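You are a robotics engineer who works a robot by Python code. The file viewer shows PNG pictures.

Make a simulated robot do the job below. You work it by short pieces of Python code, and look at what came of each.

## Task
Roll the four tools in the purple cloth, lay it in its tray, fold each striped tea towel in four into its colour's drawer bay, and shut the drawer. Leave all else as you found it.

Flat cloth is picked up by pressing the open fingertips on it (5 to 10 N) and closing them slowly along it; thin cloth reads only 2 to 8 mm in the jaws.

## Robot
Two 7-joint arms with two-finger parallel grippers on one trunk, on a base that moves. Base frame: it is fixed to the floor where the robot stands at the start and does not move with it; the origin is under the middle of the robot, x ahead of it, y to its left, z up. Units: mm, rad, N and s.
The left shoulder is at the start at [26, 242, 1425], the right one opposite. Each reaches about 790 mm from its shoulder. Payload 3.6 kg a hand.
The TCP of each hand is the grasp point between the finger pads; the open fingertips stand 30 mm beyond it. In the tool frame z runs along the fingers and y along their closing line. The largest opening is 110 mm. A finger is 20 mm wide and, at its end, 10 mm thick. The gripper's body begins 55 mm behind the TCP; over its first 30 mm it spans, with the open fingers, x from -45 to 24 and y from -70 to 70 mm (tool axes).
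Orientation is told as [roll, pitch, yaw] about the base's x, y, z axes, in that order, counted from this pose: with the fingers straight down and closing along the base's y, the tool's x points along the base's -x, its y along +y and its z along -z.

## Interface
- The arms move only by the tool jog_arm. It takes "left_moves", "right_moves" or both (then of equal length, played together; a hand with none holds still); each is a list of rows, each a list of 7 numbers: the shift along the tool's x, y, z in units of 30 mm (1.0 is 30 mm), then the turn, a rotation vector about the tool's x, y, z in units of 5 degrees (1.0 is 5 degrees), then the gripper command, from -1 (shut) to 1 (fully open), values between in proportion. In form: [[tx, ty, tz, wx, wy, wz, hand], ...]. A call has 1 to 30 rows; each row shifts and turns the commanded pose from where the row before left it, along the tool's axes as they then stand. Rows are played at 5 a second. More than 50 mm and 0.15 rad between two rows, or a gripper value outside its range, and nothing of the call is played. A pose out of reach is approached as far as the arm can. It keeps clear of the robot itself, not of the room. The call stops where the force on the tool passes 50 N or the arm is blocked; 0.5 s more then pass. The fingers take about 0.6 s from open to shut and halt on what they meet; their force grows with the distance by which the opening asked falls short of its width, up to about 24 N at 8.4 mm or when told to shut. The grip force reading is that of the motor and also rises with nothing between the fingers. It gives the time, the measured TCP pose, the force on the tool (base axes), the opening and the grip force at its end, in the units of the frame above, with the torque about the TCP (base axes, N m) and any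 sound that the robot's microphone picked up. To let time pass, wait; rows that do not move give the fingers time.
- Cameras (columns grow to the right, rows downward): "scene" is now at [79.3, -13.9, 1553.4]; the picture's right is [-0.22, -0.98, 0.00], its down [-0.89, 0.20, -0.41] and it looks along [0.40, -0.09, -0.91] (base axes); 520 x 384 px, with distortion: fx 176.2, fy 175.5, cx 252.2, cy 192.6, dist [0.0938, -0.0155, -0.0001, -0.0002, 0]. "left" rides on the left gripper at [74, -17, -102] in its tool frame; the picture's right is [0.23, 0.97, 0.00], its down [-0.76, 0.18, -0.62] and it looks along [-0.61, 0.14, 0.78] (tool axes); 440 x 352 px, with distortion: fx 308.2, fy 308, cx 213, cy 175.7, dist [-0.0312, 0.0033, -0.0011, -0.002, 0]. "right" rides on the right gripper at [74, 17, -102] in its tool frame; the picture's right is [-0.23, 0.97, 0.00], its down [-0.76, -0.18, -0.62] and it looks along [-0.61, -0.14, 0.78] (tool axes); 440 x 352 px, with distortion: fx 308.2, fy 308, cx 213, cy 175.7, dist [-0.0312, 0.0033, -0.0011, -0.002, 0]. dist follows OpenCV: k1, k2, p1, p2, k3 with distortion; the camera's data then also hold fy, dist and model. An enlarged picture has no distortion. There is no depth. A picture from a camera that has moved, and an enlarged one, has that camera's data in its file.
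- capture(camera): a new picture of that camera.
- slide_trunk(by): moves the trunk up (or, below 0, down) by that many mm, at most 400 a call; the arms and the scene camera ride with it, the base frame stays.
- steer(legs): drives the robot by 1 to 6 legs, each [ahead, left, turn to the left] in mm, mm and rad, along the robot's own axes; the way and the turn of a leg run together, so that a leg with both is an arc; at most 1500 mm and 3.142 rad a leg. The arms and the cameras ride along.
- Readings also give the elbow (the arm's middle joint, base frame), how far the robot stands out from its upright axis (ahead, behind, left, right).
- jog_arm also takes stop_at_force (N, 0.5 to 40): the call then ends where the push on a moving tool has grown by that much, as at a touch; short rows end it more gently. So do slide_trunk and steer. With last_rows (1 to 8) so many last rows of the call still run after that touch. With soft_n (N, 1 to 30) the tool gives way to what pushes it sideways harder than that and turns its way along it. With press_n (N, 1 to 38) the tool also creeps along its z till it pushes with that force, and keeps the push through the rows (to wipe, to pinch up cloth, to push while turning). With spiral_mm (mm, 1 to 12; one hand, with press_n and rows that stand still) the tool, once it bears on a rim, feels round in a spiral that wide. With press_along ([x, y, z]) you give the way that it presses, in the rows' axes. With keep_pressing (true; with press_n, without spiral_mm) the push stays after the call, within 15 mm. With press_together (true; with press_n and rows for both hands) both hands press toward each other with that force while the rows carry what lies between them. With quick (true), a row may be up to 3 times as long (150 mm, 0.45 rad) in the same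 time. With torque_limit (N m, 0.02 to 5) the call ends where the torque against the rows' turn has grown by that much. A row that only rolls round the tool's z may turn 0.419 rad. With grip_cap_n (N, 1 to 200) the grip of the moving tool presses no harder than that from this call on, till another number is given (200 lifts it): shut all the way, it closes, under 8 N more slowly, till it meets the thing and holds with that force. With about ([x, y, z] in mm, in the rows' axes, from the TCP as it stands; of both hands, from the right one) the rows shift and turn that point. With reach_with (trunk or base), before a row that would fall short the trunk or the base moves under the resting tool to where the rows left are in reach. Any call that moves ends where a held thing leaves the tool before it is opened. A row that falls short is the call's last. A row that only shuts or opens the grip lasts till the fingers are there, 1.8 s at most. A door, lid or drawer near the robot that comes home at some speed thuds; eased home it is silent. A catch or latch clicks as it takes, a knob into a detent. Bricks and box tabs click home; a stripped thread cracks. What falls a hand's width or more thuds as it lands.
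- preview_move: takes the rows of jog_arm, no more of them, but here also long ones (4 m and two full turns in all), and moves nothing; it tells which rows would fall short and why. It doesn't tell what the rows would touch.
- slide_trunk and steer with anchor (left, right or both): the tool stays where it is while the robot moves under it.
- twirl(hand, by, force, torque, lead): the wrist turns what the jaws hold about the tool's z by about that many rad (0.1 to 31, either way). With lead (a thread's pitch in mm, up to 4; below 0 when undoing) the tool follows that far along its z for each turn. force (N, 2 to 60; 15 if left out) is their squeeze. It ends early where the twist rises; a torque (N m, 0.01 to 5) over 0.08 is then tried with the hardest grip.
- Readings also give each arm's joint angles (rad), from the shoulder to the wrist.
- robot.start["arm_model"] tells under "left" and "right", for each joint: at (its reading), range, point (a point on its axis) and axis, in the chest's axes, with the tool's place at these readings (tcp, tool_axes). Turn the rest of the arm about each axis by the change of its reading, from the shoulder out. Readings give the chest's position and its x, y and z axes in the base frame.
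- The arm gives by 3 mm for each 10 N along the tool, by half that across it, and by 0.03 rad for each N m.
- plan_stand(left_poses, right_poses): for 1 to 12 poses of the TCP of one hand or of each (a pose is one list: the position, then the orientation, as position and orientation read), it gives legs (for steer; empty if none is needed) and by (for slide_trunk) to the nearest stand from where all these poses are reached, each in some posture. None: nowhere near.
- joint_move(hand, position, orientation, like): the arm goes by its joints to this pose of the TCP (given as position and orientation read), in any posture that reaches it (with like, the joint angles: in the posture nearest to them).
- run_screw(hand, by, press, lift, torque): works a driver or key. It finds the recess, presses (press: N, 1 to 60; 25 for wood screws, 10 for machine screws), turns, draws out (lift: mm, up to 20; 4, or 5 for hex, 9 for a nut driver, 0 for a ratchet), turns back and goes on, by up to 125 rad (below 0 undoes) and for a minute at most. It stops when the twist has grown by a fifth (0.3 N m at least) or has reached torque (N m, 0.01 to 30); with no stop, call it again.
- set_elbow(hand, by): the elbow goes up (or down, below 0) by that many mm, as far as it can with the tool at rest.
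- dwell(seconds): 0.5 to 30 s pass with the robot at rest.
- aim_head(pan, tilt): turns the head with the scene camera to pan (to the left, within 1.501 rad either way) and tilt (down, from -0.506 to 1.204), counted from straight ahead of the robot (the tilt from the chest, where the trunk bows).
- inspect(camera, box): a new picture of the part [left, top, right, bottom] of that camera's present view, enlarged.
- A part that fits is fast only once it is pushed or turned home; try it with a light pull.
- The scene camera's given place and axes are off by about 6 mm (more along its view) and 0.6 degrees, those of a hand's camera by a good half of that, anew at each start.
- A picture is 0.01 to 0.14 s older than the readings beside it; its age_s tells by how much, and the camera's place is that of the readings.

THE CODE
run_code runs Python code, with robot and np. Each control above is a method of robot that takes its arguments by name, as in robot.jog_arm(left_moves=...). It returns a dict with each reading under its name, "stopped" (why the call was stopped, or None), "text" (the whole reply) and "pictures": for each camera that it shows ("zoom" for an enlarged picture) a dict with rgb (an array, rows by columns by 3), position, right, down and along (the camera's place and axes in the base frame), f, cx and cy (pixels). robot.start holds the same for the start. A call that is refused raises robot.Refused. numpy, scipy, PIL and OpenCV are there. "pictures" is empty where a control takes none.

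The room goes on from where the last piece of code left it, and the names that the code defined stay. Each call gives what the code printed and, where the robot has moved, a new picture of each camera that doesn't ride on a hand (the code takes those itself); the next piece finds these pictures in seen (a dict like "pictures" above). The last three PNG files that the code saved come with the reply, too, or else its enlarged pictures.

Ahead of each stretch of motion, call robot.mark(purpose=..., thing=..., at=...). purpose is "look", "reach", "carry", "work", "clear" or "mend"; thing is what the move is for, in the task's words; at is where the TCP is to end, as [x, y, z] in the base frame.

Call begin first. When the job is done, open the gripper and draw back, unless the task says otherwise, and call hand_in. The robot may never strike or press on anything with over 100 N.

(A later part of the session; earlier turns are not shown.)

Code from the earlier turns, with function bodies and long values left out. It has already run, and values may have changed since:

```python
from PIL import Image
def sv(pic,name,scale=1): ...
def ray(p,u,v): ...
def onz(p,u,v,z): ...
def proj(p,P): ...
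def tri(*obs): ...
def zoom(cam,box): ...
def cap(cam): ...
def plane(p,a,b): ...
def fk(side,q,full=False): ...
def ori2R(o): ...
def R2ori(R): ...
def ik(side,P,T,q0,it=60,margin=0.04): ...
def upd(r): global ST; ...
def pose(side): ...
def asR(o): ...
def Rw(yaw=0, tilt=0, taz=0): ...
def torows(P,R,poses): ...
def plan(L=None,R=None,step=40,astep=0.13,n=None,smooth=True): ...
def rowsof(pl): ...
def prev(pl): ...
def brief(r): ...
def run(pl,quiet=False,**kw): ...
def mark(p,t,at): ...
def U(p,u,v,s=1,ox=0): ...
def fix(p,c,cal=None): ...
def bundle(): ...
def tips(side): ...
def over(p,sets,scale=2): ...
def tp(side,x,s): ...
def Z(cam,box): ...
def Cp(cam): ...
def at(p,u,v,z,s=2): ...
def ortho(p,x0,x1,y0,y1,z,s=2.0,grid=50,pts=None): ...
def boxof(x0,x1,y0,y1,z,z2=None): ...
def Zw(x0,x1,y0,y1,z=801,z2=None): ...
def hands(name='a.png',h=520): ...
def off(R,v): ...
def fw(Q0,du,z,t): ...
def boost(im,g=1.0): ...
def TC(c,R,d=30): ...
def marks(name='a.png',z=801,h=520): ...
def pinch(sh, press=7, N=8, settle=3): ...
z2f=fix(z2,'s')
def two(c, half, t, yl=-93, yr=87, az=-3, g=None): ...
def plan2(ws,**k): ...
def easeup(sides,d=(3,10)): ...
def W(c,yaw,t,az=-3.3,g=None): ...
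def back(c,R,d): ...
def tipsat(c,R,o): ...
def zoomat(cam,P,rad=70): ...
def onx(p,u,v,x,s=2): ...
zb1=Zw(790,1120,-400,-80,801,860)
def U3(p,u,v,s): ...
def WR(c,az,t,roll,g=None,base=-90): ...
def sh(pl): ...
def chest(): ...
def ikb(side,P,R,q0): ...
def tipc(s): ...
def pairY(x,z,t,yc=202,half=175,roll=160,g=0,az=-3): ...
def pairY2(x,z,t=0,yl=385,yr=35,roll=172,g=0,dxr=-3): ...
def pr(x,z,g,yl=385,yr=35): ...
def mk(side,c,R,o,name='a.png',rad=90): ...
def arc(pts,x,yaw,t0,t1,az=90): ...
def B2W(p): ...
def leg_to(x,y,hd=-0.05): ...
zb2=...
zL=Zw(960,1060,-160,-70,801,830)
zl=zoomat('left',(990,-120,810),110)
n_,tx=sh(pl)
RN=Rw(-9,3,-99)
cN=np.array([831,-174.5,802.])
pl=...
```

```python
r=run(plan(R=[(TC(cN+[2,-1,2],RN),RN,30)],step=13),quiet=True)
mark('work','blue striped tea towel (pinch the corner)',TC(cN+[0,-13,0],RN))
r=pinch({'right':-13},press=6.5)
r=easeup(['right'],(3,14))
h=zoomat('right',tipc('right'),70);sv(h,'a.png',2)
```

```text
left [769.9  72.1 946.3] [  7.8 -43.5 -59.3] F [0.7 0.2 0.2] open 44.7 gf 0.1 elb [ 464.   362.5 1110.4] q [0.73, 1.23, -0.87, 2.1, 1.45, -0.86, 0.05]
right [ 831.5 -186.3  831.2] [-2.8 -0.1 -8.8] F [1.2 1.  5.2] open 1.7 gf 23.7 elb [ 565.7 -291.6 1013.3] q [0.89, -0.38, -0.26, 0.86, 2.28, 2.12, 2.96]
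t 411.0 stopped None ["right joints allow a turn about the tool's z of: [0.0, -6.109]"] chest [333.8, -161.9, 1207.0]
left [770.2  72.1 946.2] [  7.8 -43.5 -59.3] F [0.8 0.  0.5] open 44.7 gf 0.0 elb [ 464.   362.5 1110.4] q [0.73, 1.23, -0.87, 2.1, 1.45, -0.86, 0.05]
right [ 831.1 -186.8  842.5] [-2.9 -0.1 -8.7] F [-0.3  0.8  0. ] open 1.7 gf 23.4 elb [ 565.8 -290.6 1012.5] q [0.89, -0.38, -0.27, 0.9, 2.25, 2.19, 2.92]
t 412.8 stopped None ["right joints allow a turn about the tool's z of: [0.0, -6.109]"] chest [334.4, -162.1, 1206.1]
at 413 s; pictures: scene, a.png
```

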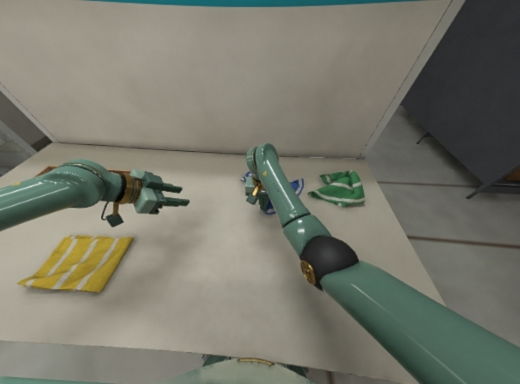

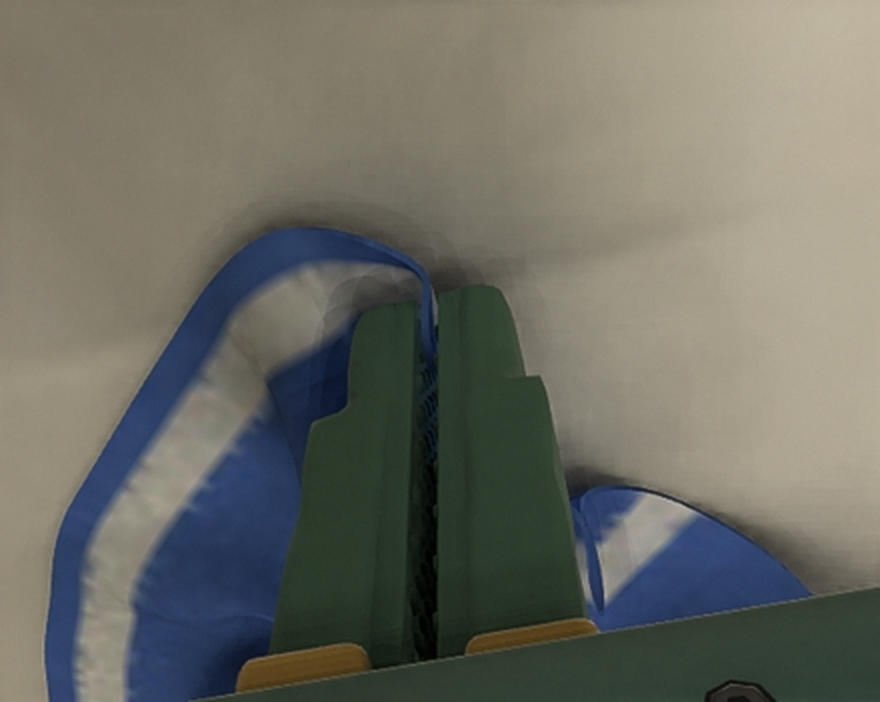

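```python
pl=plan(R=[W((835,-185,900),15,10,0,0),W((860,-160,1080),72,45,15,0),W((890,-120,1225),110,70,22,0),W((893,-116,1238),114,72,24,0)],step=[30,35,30,8],astep=0.13)
n_,tx=sh(pl);print(n_,tx)
if 'every' in tx:
    mark('work','blue striped tea towel (lift by a corner to shake it out)',pl['right'][-1][0])
    r=run(pl)
    r=upd(robot.dwell(seconds=1.0))
    zs=Zw(780,940,-260,20,801,1080); sv(zs,'a.png',2)
    l=Cp('left');sv(l,'b.png',2)
```

```text
21 every row is in reach
left [770.1  72.1 946.1] [  7.8 -43.5 -59.3] F [-0.4 -1.1  0.9] open 44.7 gf 0.1 elb [ 464.   362.5 1110.4] q [0.73, 1.23, -0.87, 2.1, 1.45, -0.86, 0.06]
right [ 866.8 -128.5 1248.3] [-72.1  -0.1 113.8] F [-0.6 -0.1 -0.2] open 1.7 gf 23.7 elb [ 624.1 -353.  1072.7] q [1.18, -0.16, -0.59, 1.78, 2.73, 1.79, 1.41]
t 417.6 stopped None ["right joints allow a turn about the tool's z of: [1.92, -4.538]"] chest [334.4, -162.0, 1206.0]
at 420 s; pictures: scene, a.png, b.png
```

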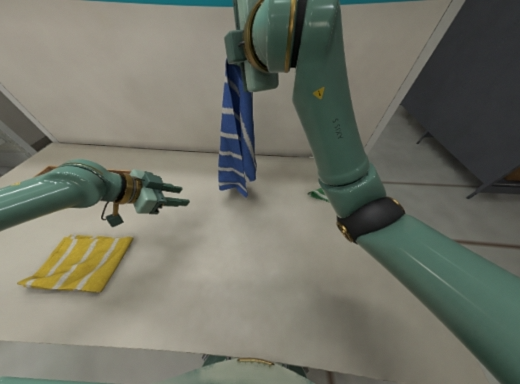

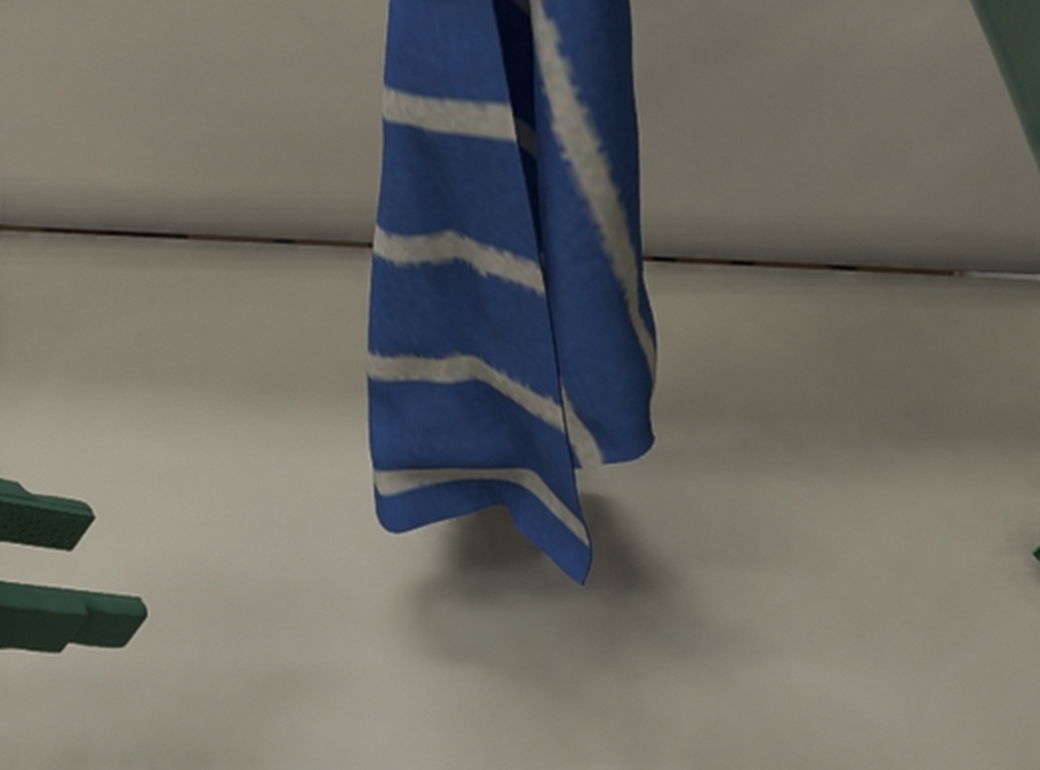

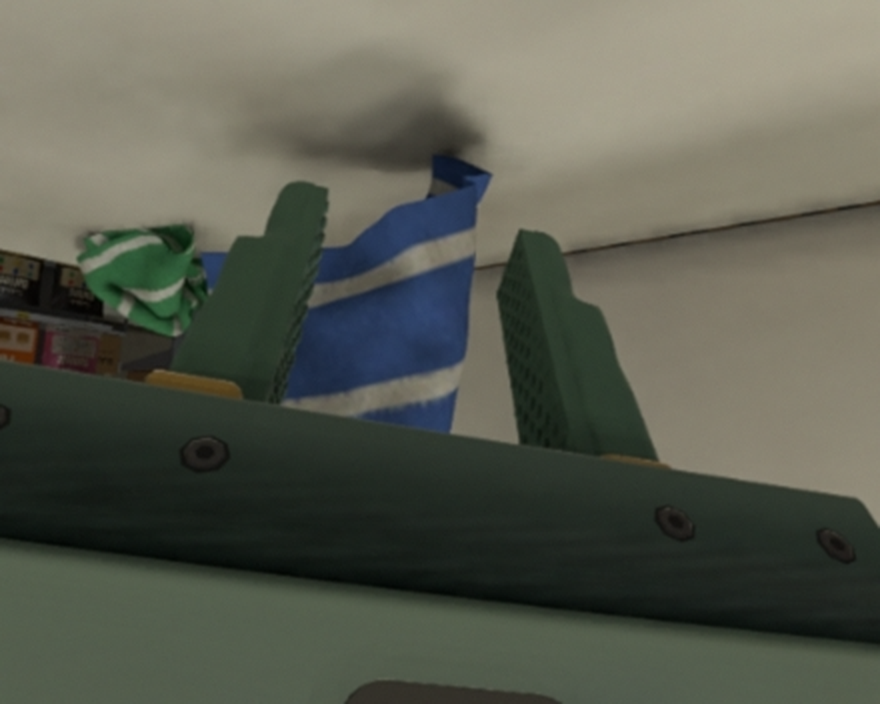

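```python
zs=Zw(780,940,-260,20,801,1080); zl=Z('left',[70,60,270,220]);sv(zs,'a.png',2);sv(zl,'b.png',2)
Q,e=tri(U(zs,584,584,2),U(l,203,252,2));print(Q,e,np.linalg.norm(Q-tipc('right')))
print(tri(U(zs,502,506,2),U(l,395,210,2)),tri(U(zs,390,532,2),U(l,478,192,2)))
```

```text
[ 816.3 -133.4  885. ] [0.0, 0.0] 362.54308805030047
(array([898.9, -86.8, 846.4]), [1.8, 1.8]) (array([891.3, -28.6, 845.6]), [10.3, 10.3])
at 422 s; pictures: a.png, b.png
```

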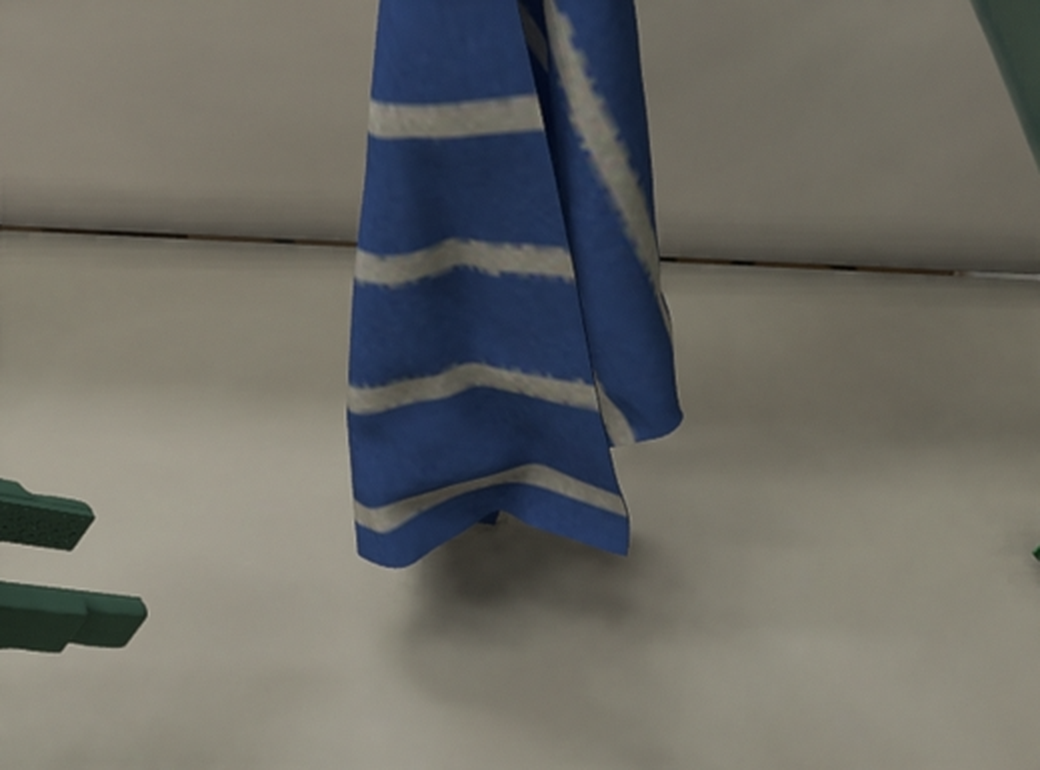

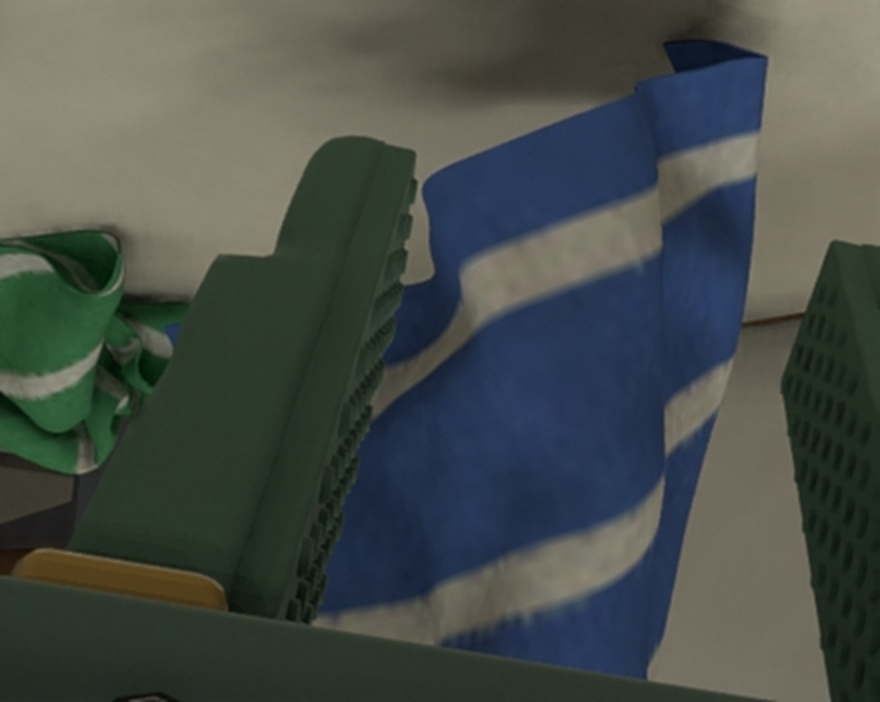

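```python
pl=plan(R=[WR((893,-130,1238),12,72,22,0,base=90),WR((895,-145,1228),2,72,42,0,base=90),WR((897,-148,1208),2,72,44,0,base=90)],step=[12,12,8],astep=0.075)
n_,tx=sh(pl);print(n_,tx)
if 'every' in tx:
    mark('work','blue striped tea towel (turn its free corner to the other hand)',pl['right'][-1][0])
    r=run(pl)
    r=upd(robot.dwell(seconds=1.0))
    zs=Zw(780,940,-260,20,801,1020); sv(zs,'a.png',2)
    l=Cp('left');sv(l,'b.png',2)
```

```text
16 every row is in reach
left [770.2  72.2 946.2] [  7.8 -43.5 -59.3] F [ 0.1 -0.5 -0.1] open 44.7 gf 0.1 elb [ 464.   362.5 1110.4] q [0.73, 1.23, -0.87, 2.1, 1.45, -0.86, 0.06]
right [ 868.9 -149.5 1214.9] [-65.5 -41.3  75.5] F [ 0.3 -0.8 -0.1] open 1.7 gf 24.0 elb [ 613.5 -332.7 1057.3] q [1.13, -0.21, -0.71, 1.74, 2.22, 2.0, 2.3]
t 425.3 stopped None ["right joints allow a turn about the tool's z of: [0.873, -5.934]"] chest [335.6, -162.7, 1205.2]
at 426 s; pictures: scene, a.png, b.png
```

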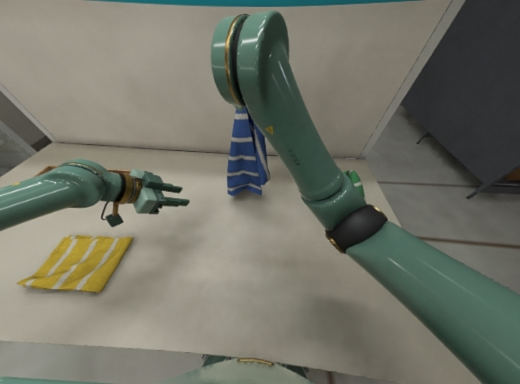

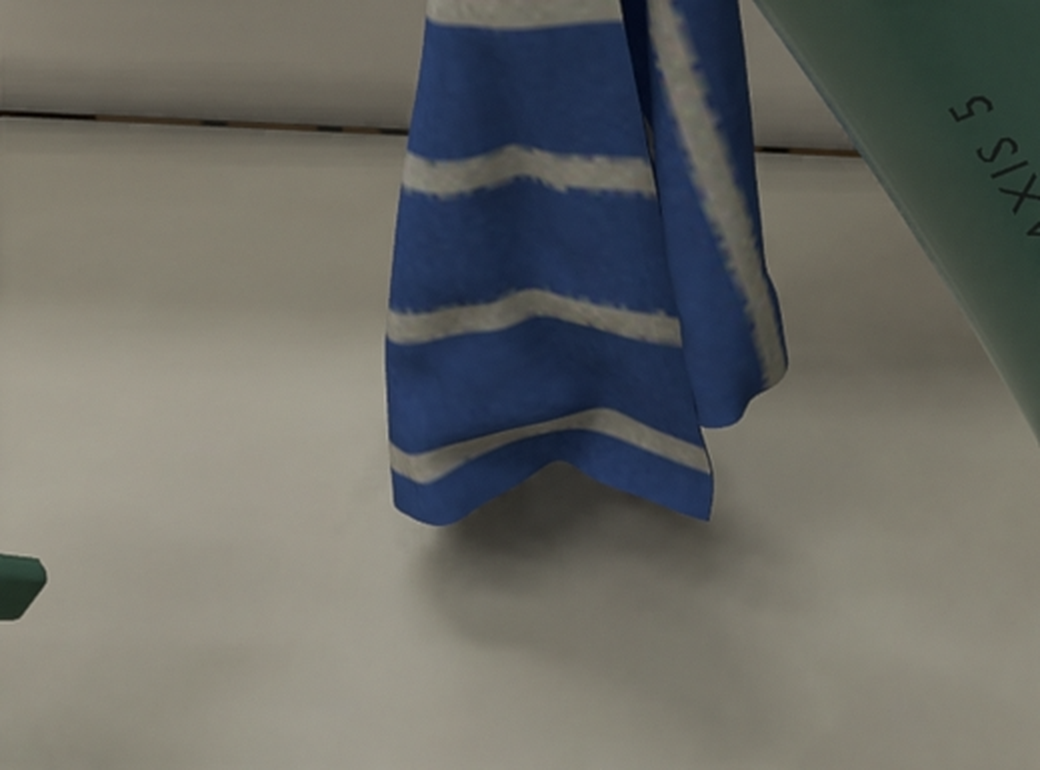

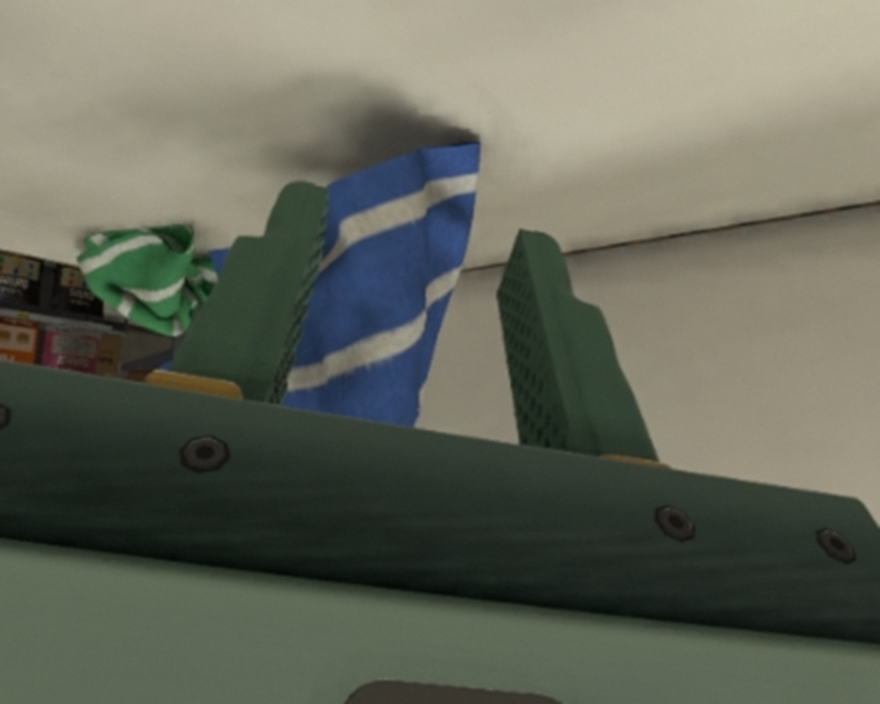

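```python
pl=plan(R=[WR((897,-148,1240),-4,72,44,0,base=90)],step=10)
n_,tx=sh(pl);print(n_,tx)
r=run(pl,quiet=True)
ims=[]
for i in range(8):
    z_=Zw(780,940,-260,20,801,1020);ims.append(z_['rgb']);r=upd(robot.dwell(seconds=0.5));print(r['t'],end=' ')
Image.fromarray(np.vstack([np.hstack(ims[:4]),np.hstack(ims[4:])])).resize((1560,578)).save('a.png')
```

```text
4 every row is in reach
428.6 429.1 429.6 430.6 431.3 431.8 432.3 433.2
at 433 s; pictures: scene, a.png
```

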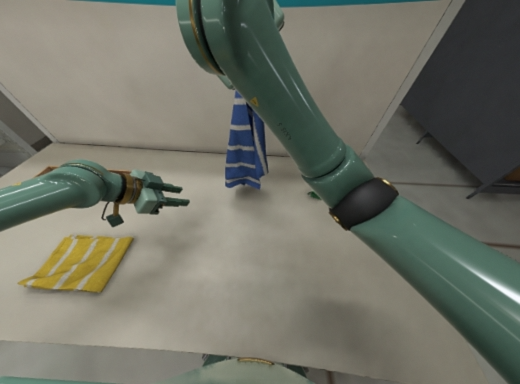

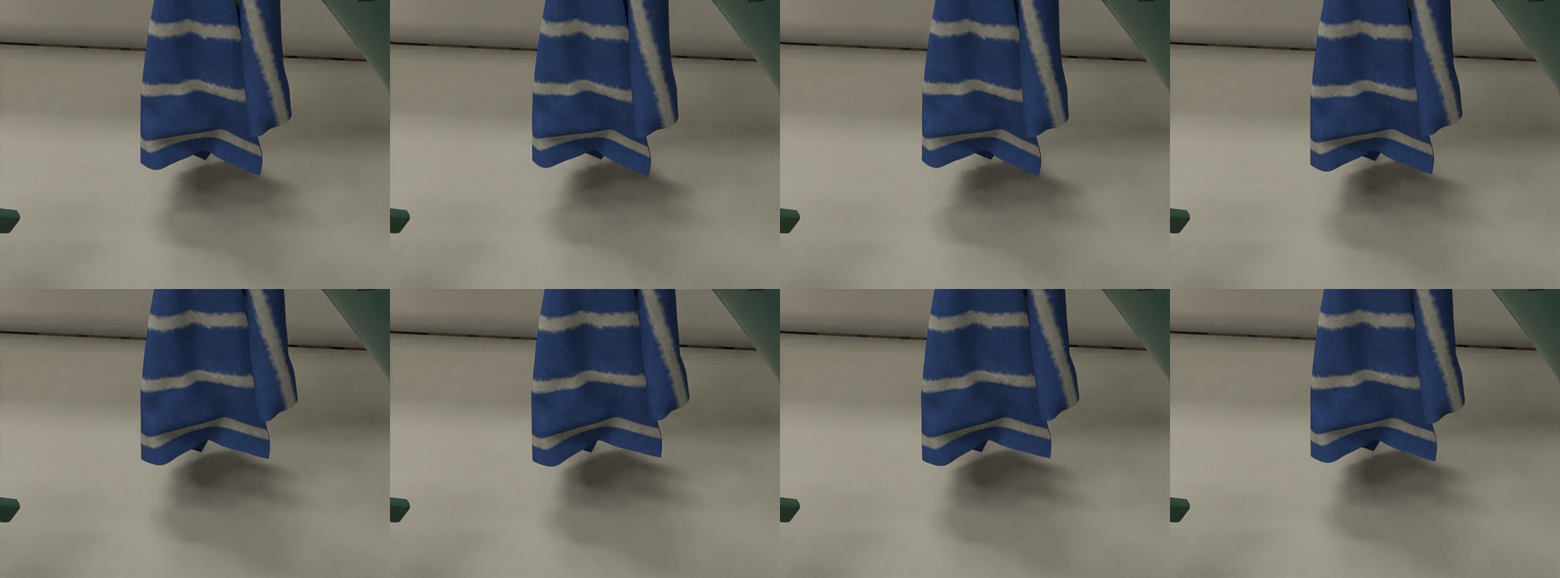

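```python
pl=plan(R=[WR((897,-150,1240),-12,72,-40,0,base=90)],step=10,astep=0.11)
n_,tx=sh(pl);print(n_,tx)
if 'every' in tx:
    r=run(pl,quiet=True)
    ims=[]
    for i in range(4):
        z_=Zw(780,940,-260,20,801,1020);ims.append(z_['rgb']);r=upd(robot.dwell(seconds=0.6));print(r['t'],end=' ')
    Image.fromarray(np.hstack(ims[:4])).resize((1560,289)).save('a.png')
    l,rr=hands('b.png',704)
```

```text
13 every row is in reach
437.1 438.1 439.1 440.2
at 441 s; pictures: scene, a.png, b.png
```

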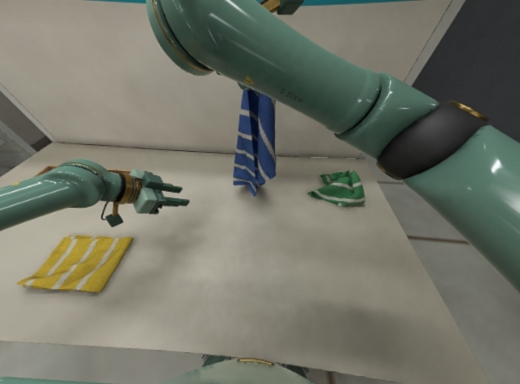

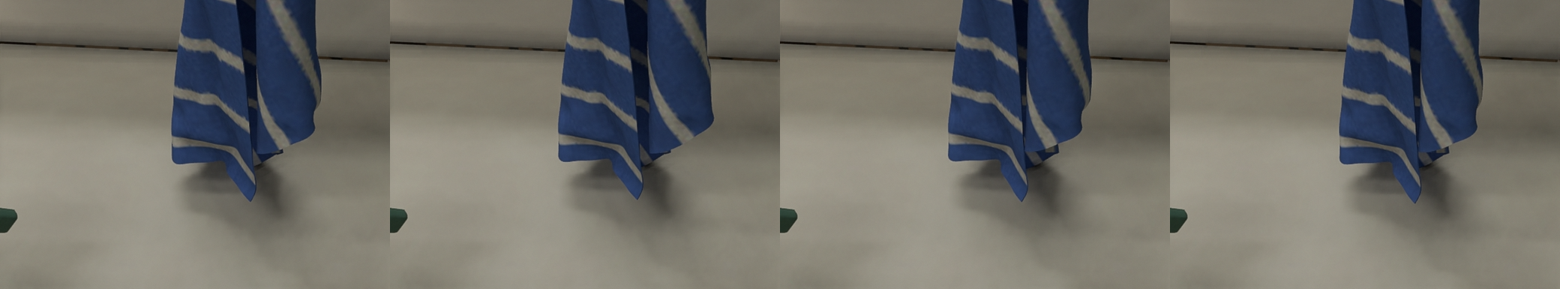

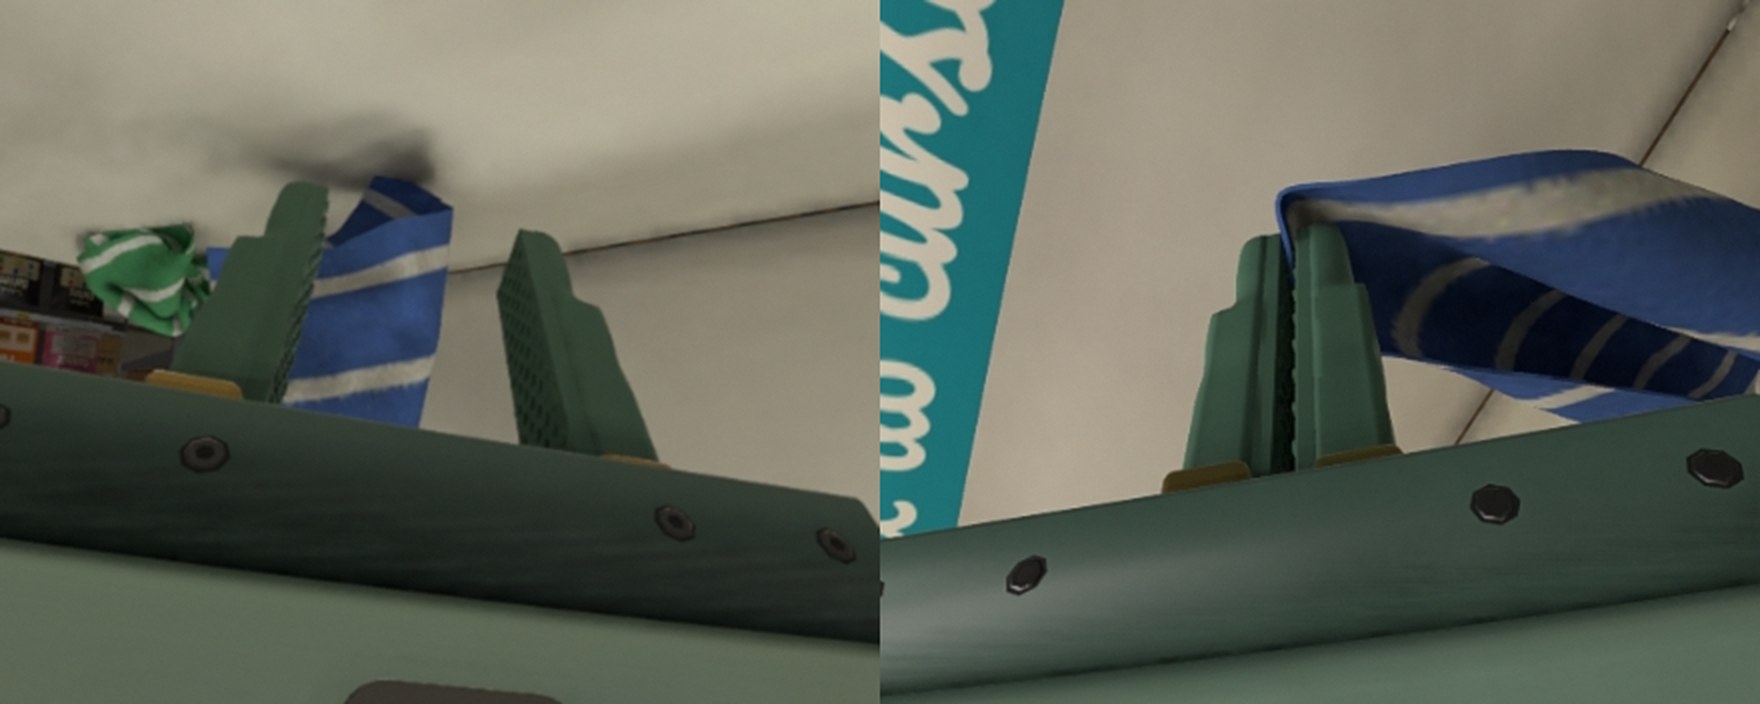

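```python
zs=Zw(790,900,-220,-60,850,980); l=Cp('left');sv(zs,'a.png',2)
zl=Z('left',[70,80,190,176]);sv(zl,'b.png',2)
for az_,t_ in ((0,50),(-10,50),(10,50),(0,60)):
    Rq=Rw(az_,t_,az_);cq=np.array([840,-143,890.])
    print(az_,t_,sh(plan(L=[W((770,-60,925),-28,46,-25,44),(TC(back(cq,Rq,55),Rq),Rq,44),(TC(cq,Rq),Rq,44)],step=25)))
```

```text
0 50 (12, 'every row is in reach')
-10 50 (12, 'every row is in reach')
10 50 (14, 'every row is in reach')
0 60 (13, 'every row is in reach')
at 442 s; pictures: scene, a.png, b.png
```

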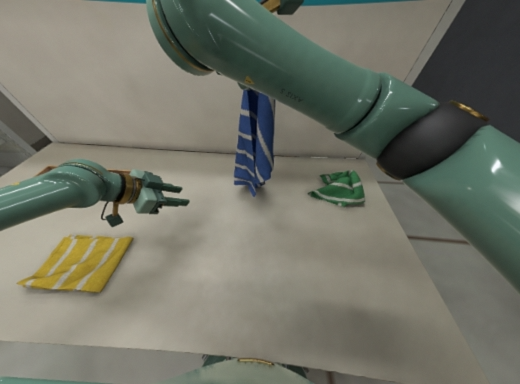

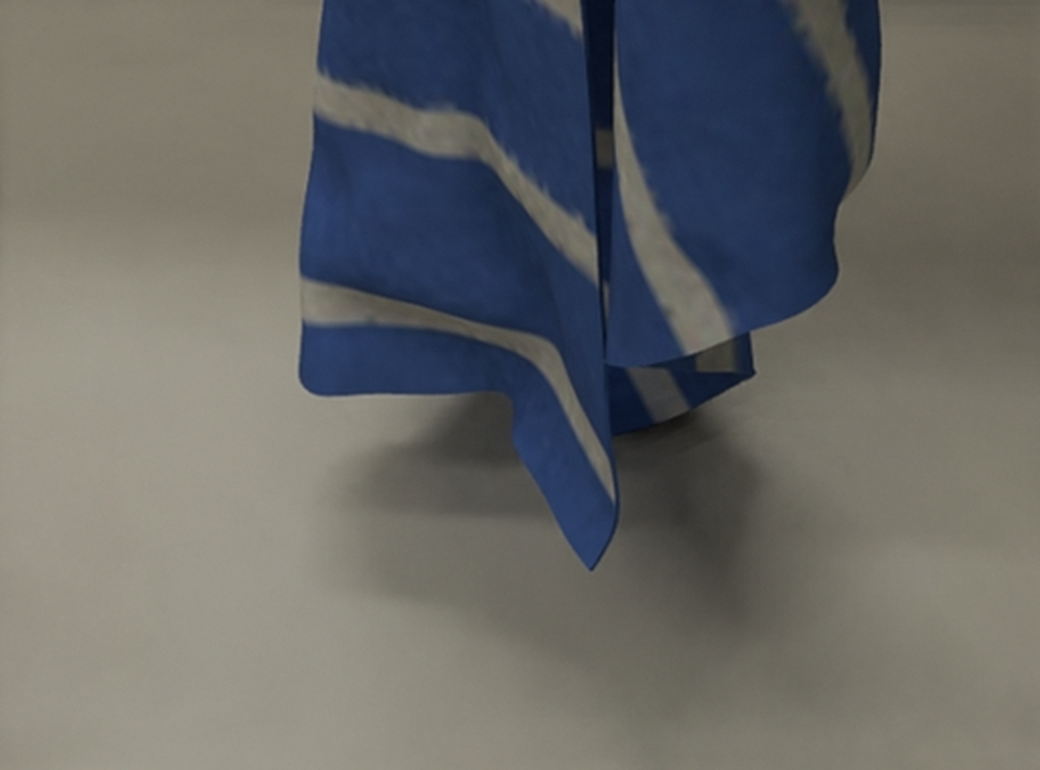

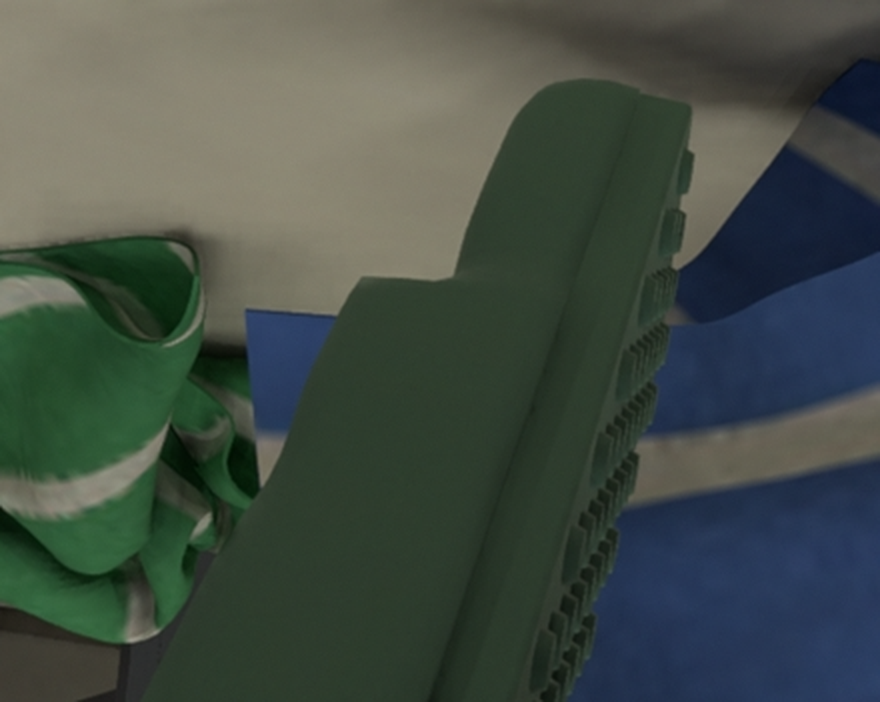

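```python
Q,e=tri(U(zs,591,570,2),U(zl,246,310,2));print(Q,e,np.linalg.norm(Q-tipc('right')))
print(tri(U(zs,617,490,2),U(zl,257,455,2)))
az_=8;Rq=Rw(az_,55,az_);cq=Q+np.array([19*np.cos(np.radians(14)),19*np.sin(np.radians(14))-2,7]);print(cq)
pl=plan(L=[W((765,-70,925),-25,48,-22,44),(TC(back(cq,Rq,55),Rq),Rq,46),(TC(cq,Rq),Rq,46)],step=[28,28,16])
n_,tx=sh(pl);print(n_,tx)
if 'every' in tx and max(e)<4:
    mark('reach','blue striped tea towel (second corner)',TC(cq,Rq))
    r=run(pl)
    zl=Z('left',[110,40,330,216]);sv(zl,'a.png',2)
    zs=Zw(790,900,-220,-60,850,980);sv(zs,'b.png',2)
```

```text
[ 826.5 -153.2  875. ] [0.3, 0.3] 373.1921683267
(array([ 833.6, -159. ,  894.9]), [0.1, 0.1])
[ 844.9 -150.6  882. ]
14 every row is in reach
left [ 820.  -153.8  899.8] [  0.3 -55.1   7.8] F [-0.1 -0.3 -1.2] open 45.8 gf 0.1 elb [540.5  79.1 945.8] q [0.68, 0.11, -1.03, 1.71, 0.23, -1.88, 1.77]
right [ 868.7 -144.9 1251. ] [-66.9  37.2  92.4] F [-0.2  0.7  0. ] open 1.7 gf 24.3 elb [ 656.  -370.  1197.7] q [1.65, -0.07, -1.16, 1.53, 2.42, 2.35, 1.23]
t 445.3 stopped None ["left joints allow a turn about the tool's z of: [5.934, -1.571]"] chest [334.2, -163.4, 1205.9]
at 445 s; pictures: scene, a.png, b.png
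```

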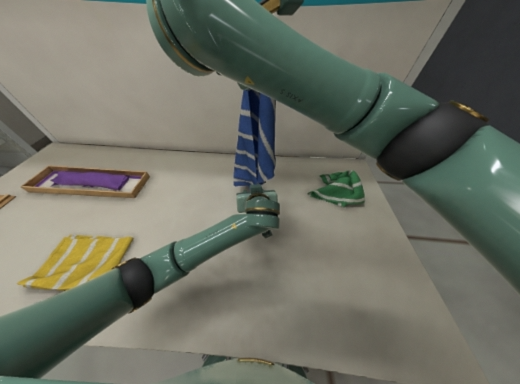

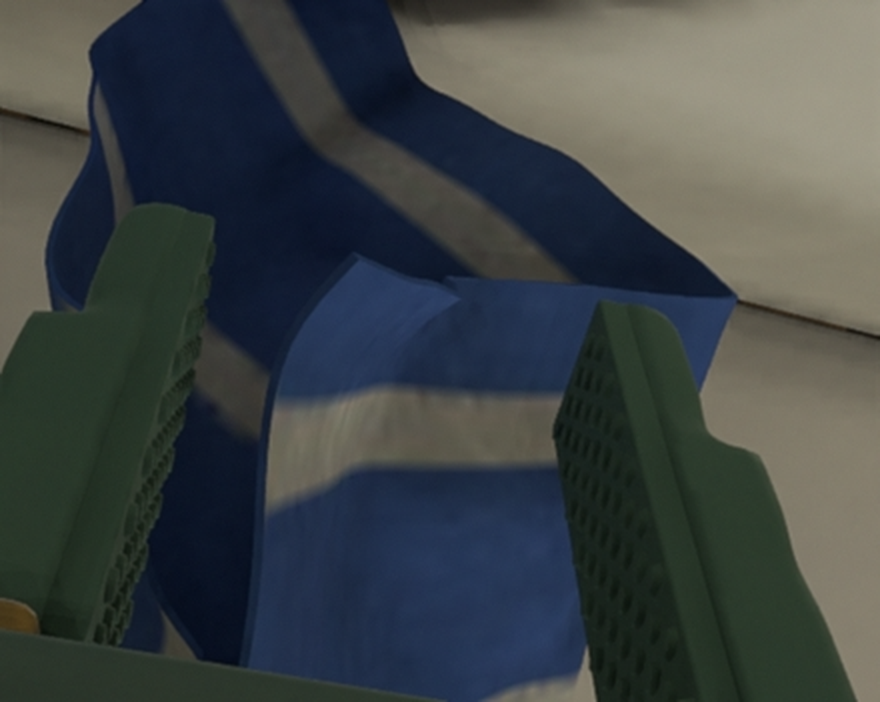

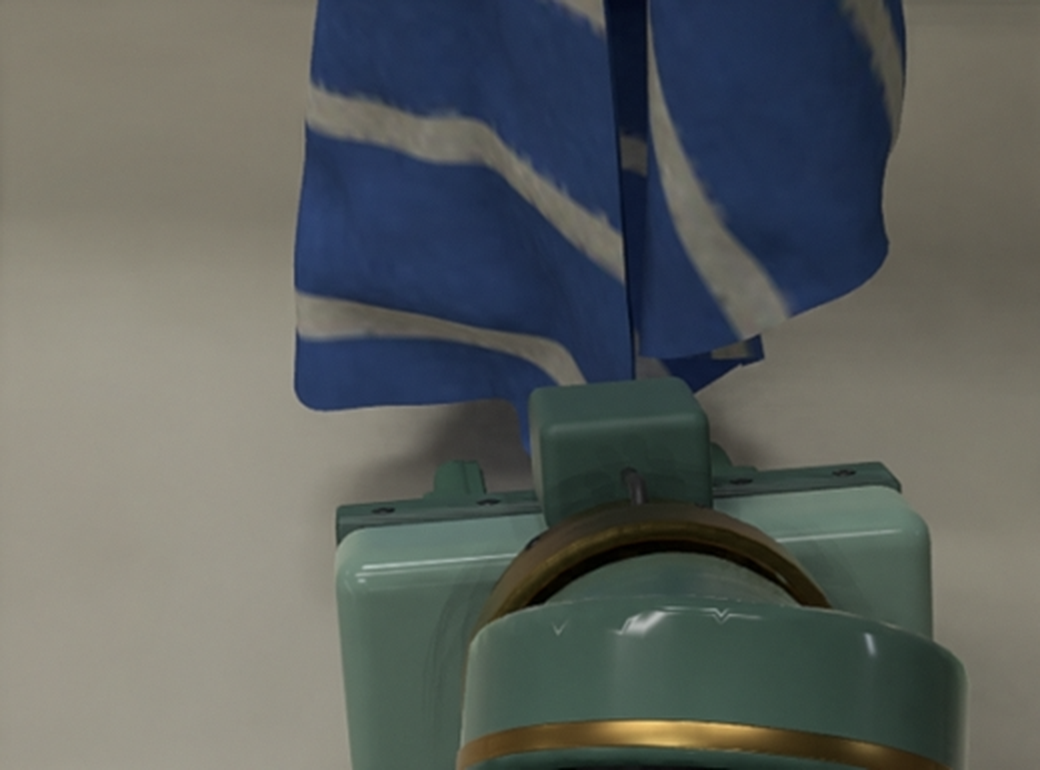

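```python
mark('work','blue striped tea towel (spread by two corners)',(790,15,1130))
r=run(plan(L=[(TC(cq+Rq[:,2]*2-Rq[:,1]*3,Rq),Rq,0)],n=[4],smooth=False),quiet=True);print(r['left_opening'],r['left_gripper_force'])
def pairN(x,z,t,yc,half=174,g=0,az=-2.5,dz=0):
    v=np.array([-np.sin(np.radians(az)),np.cos(np.radians(az)),0]);c=np.array([x,yc,z],float)
    return W(c+v*half,az-90,t,az,g),W(c-v*half+[0,0,dz],az+90,t,az,g)
wl,wr=pairN(850,1115,55,-160)
pl=plan(L=[W((848,-85,975),-40,50,-5,0),wl],R=[WR((875,-245,1190),-6,64,-18,0,base=90),wr],step=26,astep=0.12)
n_,tx=sh(pl);print(n_,tx)
if 'every' in tx and r['left_opening']>0.8:
    r=run(pl)
    zs=Zw(800,900,-390,70,801,1120); sv(zs,'a.png',2)
    l,rr=hands('b.png',704)
```

```text
2.1 2.7
15 every row is in reach
left [ 834.1   15.1 1131.8] [ 55.   -0.1 -92.4] F [-0.4 -0.5 -0.6] open 2.1 gf 2.4 elb [ 596.9  270.6 1120.6] q [1.26, 0.78, -0.92, 2.22, 1.25, -2.0, 0.17]
right [ 819.  -332.1 1132.8] [-55.    0.3  87.5] F [-0.8  0.   0.1] open 1.7 gf 23.8 elb [ 586.9 -529.7 1055.4] q [1.08, 0.43, -0.7, 2.17, 2.58, 2.36, 1.53]
t 451.3 stopped None ["left joints allow a turn about the tool's z of: [3.316, -3.84]", "right joints allow a turn about the tool's z of: [2.269, -4.887]"] chest [334.4, -161.8, 1206.8]
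at 452 s; pictures: scene, a.png, b.png
```

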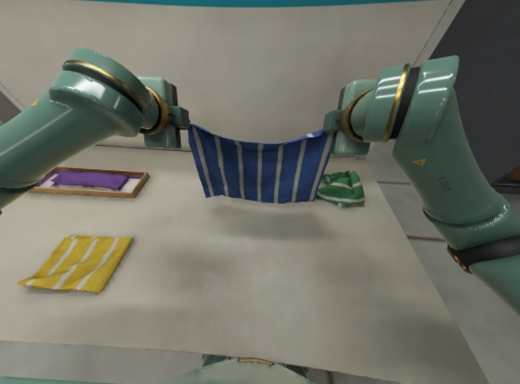

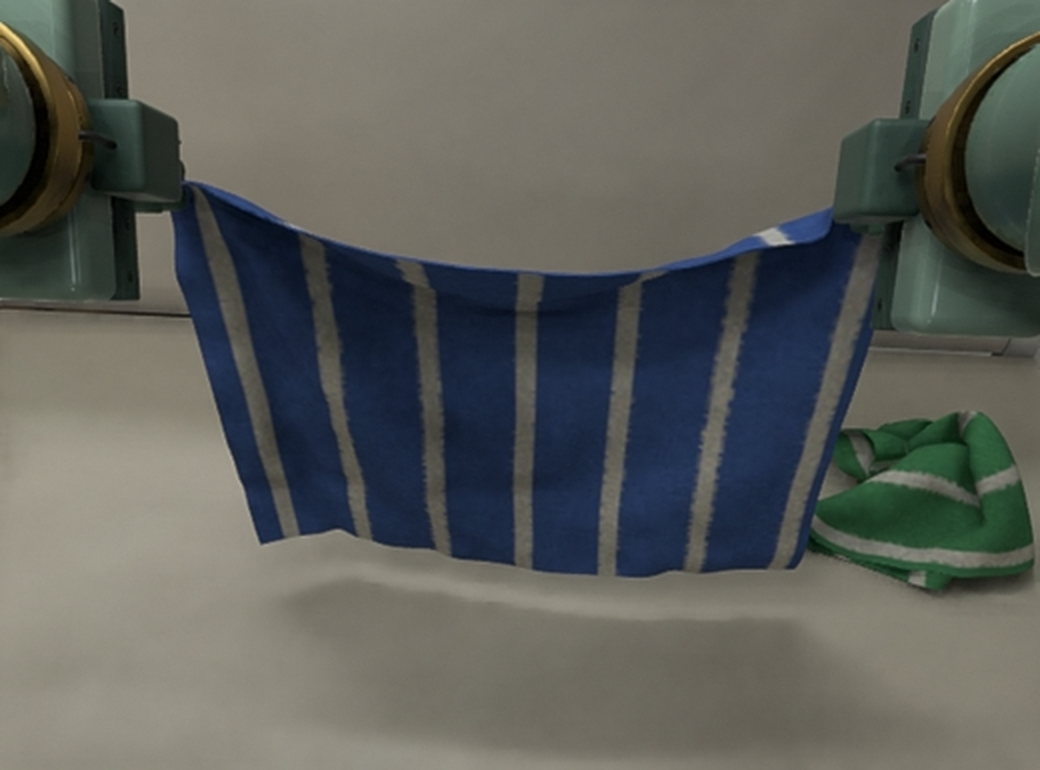

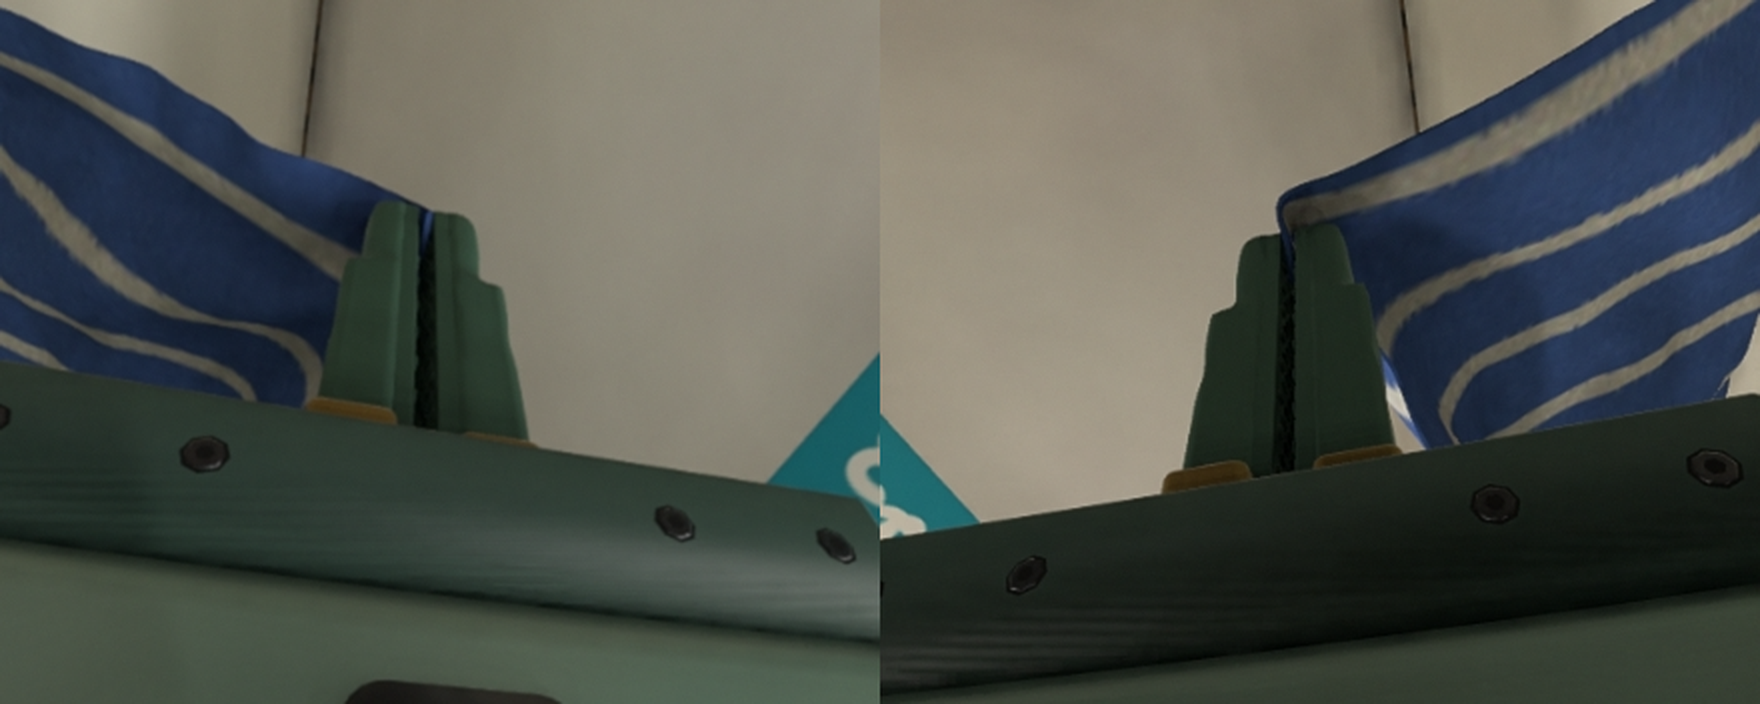

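```python
pl=plan2([pairN(858,1116,54,-66,half=182)],step=14)
n_,tx=sh(pl);print(n_,tx)
r=run(pl)
ims=[]
for i in range(6):
    z_=Zw(800,900,-290,160,801,1120);ims.append(z_['rgb']);r=upd(robot.dwell(seconds=0.5));print(r['t'],end=' ')
Image.fromarray(np.vstack([np.hstack(ims[:3]),np.hstack(ims[3:])])).save('a.png')
```

```text
8 every row is in reach
left [ 841.6  117.2 1134.7] [ 53.8  -0.2 -92.9] F [-0.7 -0.6 -0.6] open 2.1 gf 3.0 elb [ 527.2  338.9 1137.2] q [1.15, 1.1, -0.76, 2.18, 1.29, -1.64, -0.18]
right [ 826.6 -245.3 1131.8] [-54.    0.   87.3] F [1.  0.4 0. ] open 1.7 gf 24.0 elb [ 621.  -464.2 1070.1] q [1.2, 0.22, -0.89, 2.01, 2.43, 2.47, 1.58]
t 454.6 stopped None ["left joints allow a turn about the tool's z of: [2.793, -3.316]", "right joints allow a turn about the tool's z of: [2.094, -5.061]"] chest [335.1, -162.6, 1204.9]
455.5 456.4 457.0 457.5 458.0 458.5
at 458 s; pictures: scene, a.png
```

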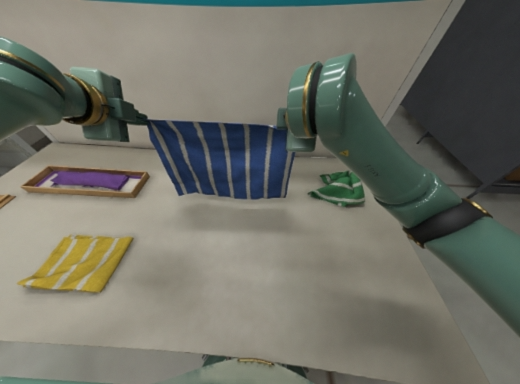

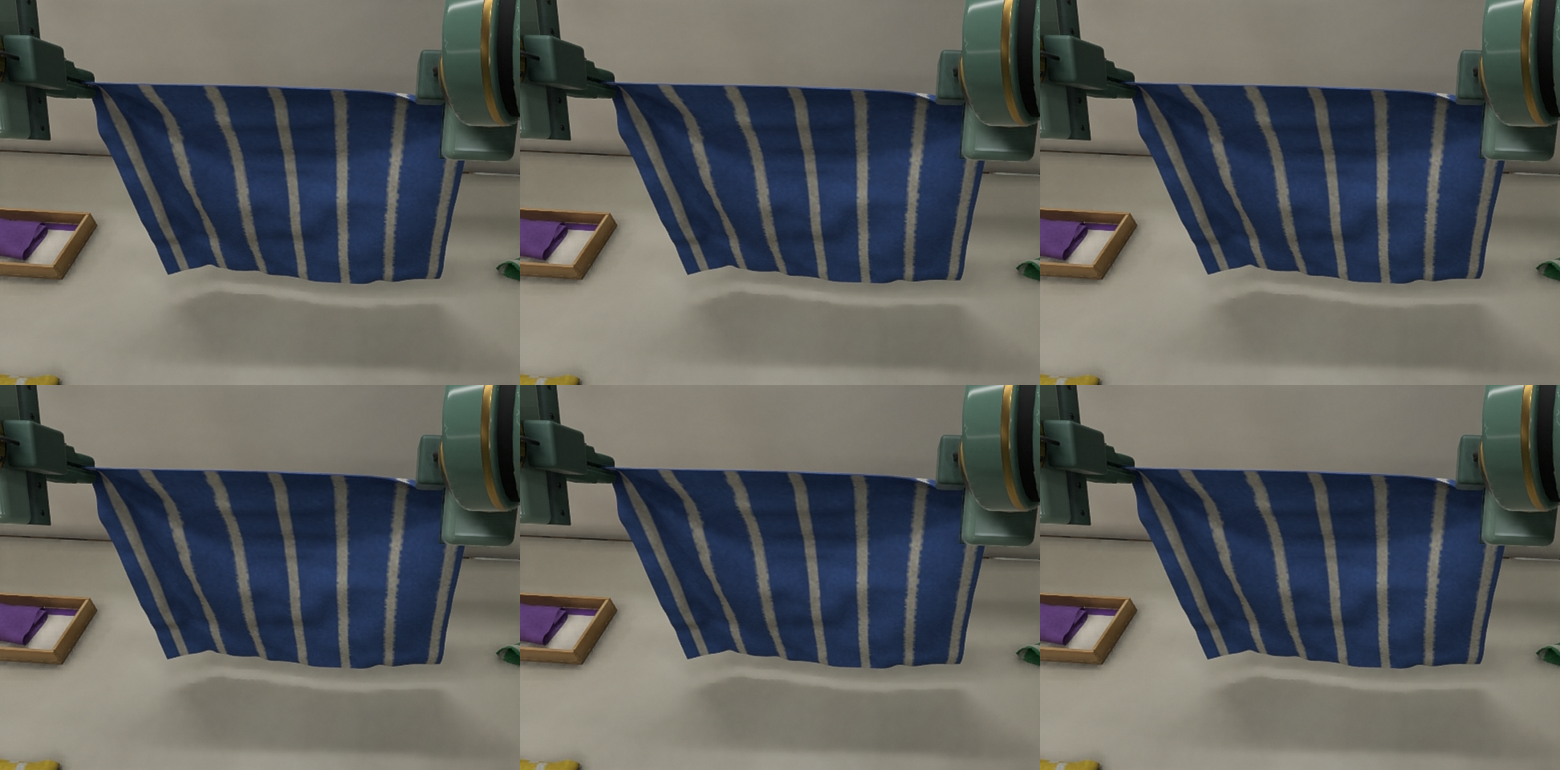

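```python
pl=plan2([pairN(785,1058,44,-63,half=181),pairN(728,1014,34,-60,half=181)],step=28)
n_,tx=sh(pl);print(n_,tx)
if 'every' in tx:
    mark('work','blue striped tea towel (lay out flat)',(485,-230,932))
    r=run(pl,quiet=True)
    r=upd(robot.steer(legs=[[-135,0,0]]));print(r['robot x, y, heading'],tipc('left'),tipc('right'))
    yc=(tipc('left')[1]+tipc('right')[1])/2
    pl=plan2([pairN(520,940,14,yc+3,half=181),pairN(480,902,4,yc+5,half=181)],step=22)
    n_,tx=sh(pl);print(n_,tx)
    if 'every' in tx: r=run(pl)
    zs=Zw(460,720,-270,170,801,900); ortho(zs,450,720,-270,170,802,2.2).save('a.png')
    l,rr=hands('b.png',704)
```

```text
7 every row is in reach
[151.4, -151.6, -0.045] [ 600.2  126.  1012.3] [ 583.7 -237.3 1015.6]
8 every row is in reach
left [487.  129.4 932.2] [  4.   -0.1 -92.8] F [0.6 0.2 1. ] open 2.0 gf 2.4 elb [ 320.5  376.6 1142.3] q [0.86, 1.33, -1.02, 2.45, 1.76, -1.81, 0.07]
right [ 471.3 -230.5  930.7] [-3.9 -0.1 87.5] F [-0.6 -0.4 -0.5] open 1.7 gf 23.9 elb [ 426.9 -490.4 1002. ] q [0.92, 0.35, -1.15, 2.25, 2.76, 2.88, 1.81]
t 464.6 stopped None ["left joints allow a turn about the tool's z of: [2.967, -2.793]", "right joints allow a turn about the tool's z of: [1.047, -4.887]"] chest [201.4, -156.1, 1206.5]
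at 465 s; pictures: scene, a.png, b.png
```

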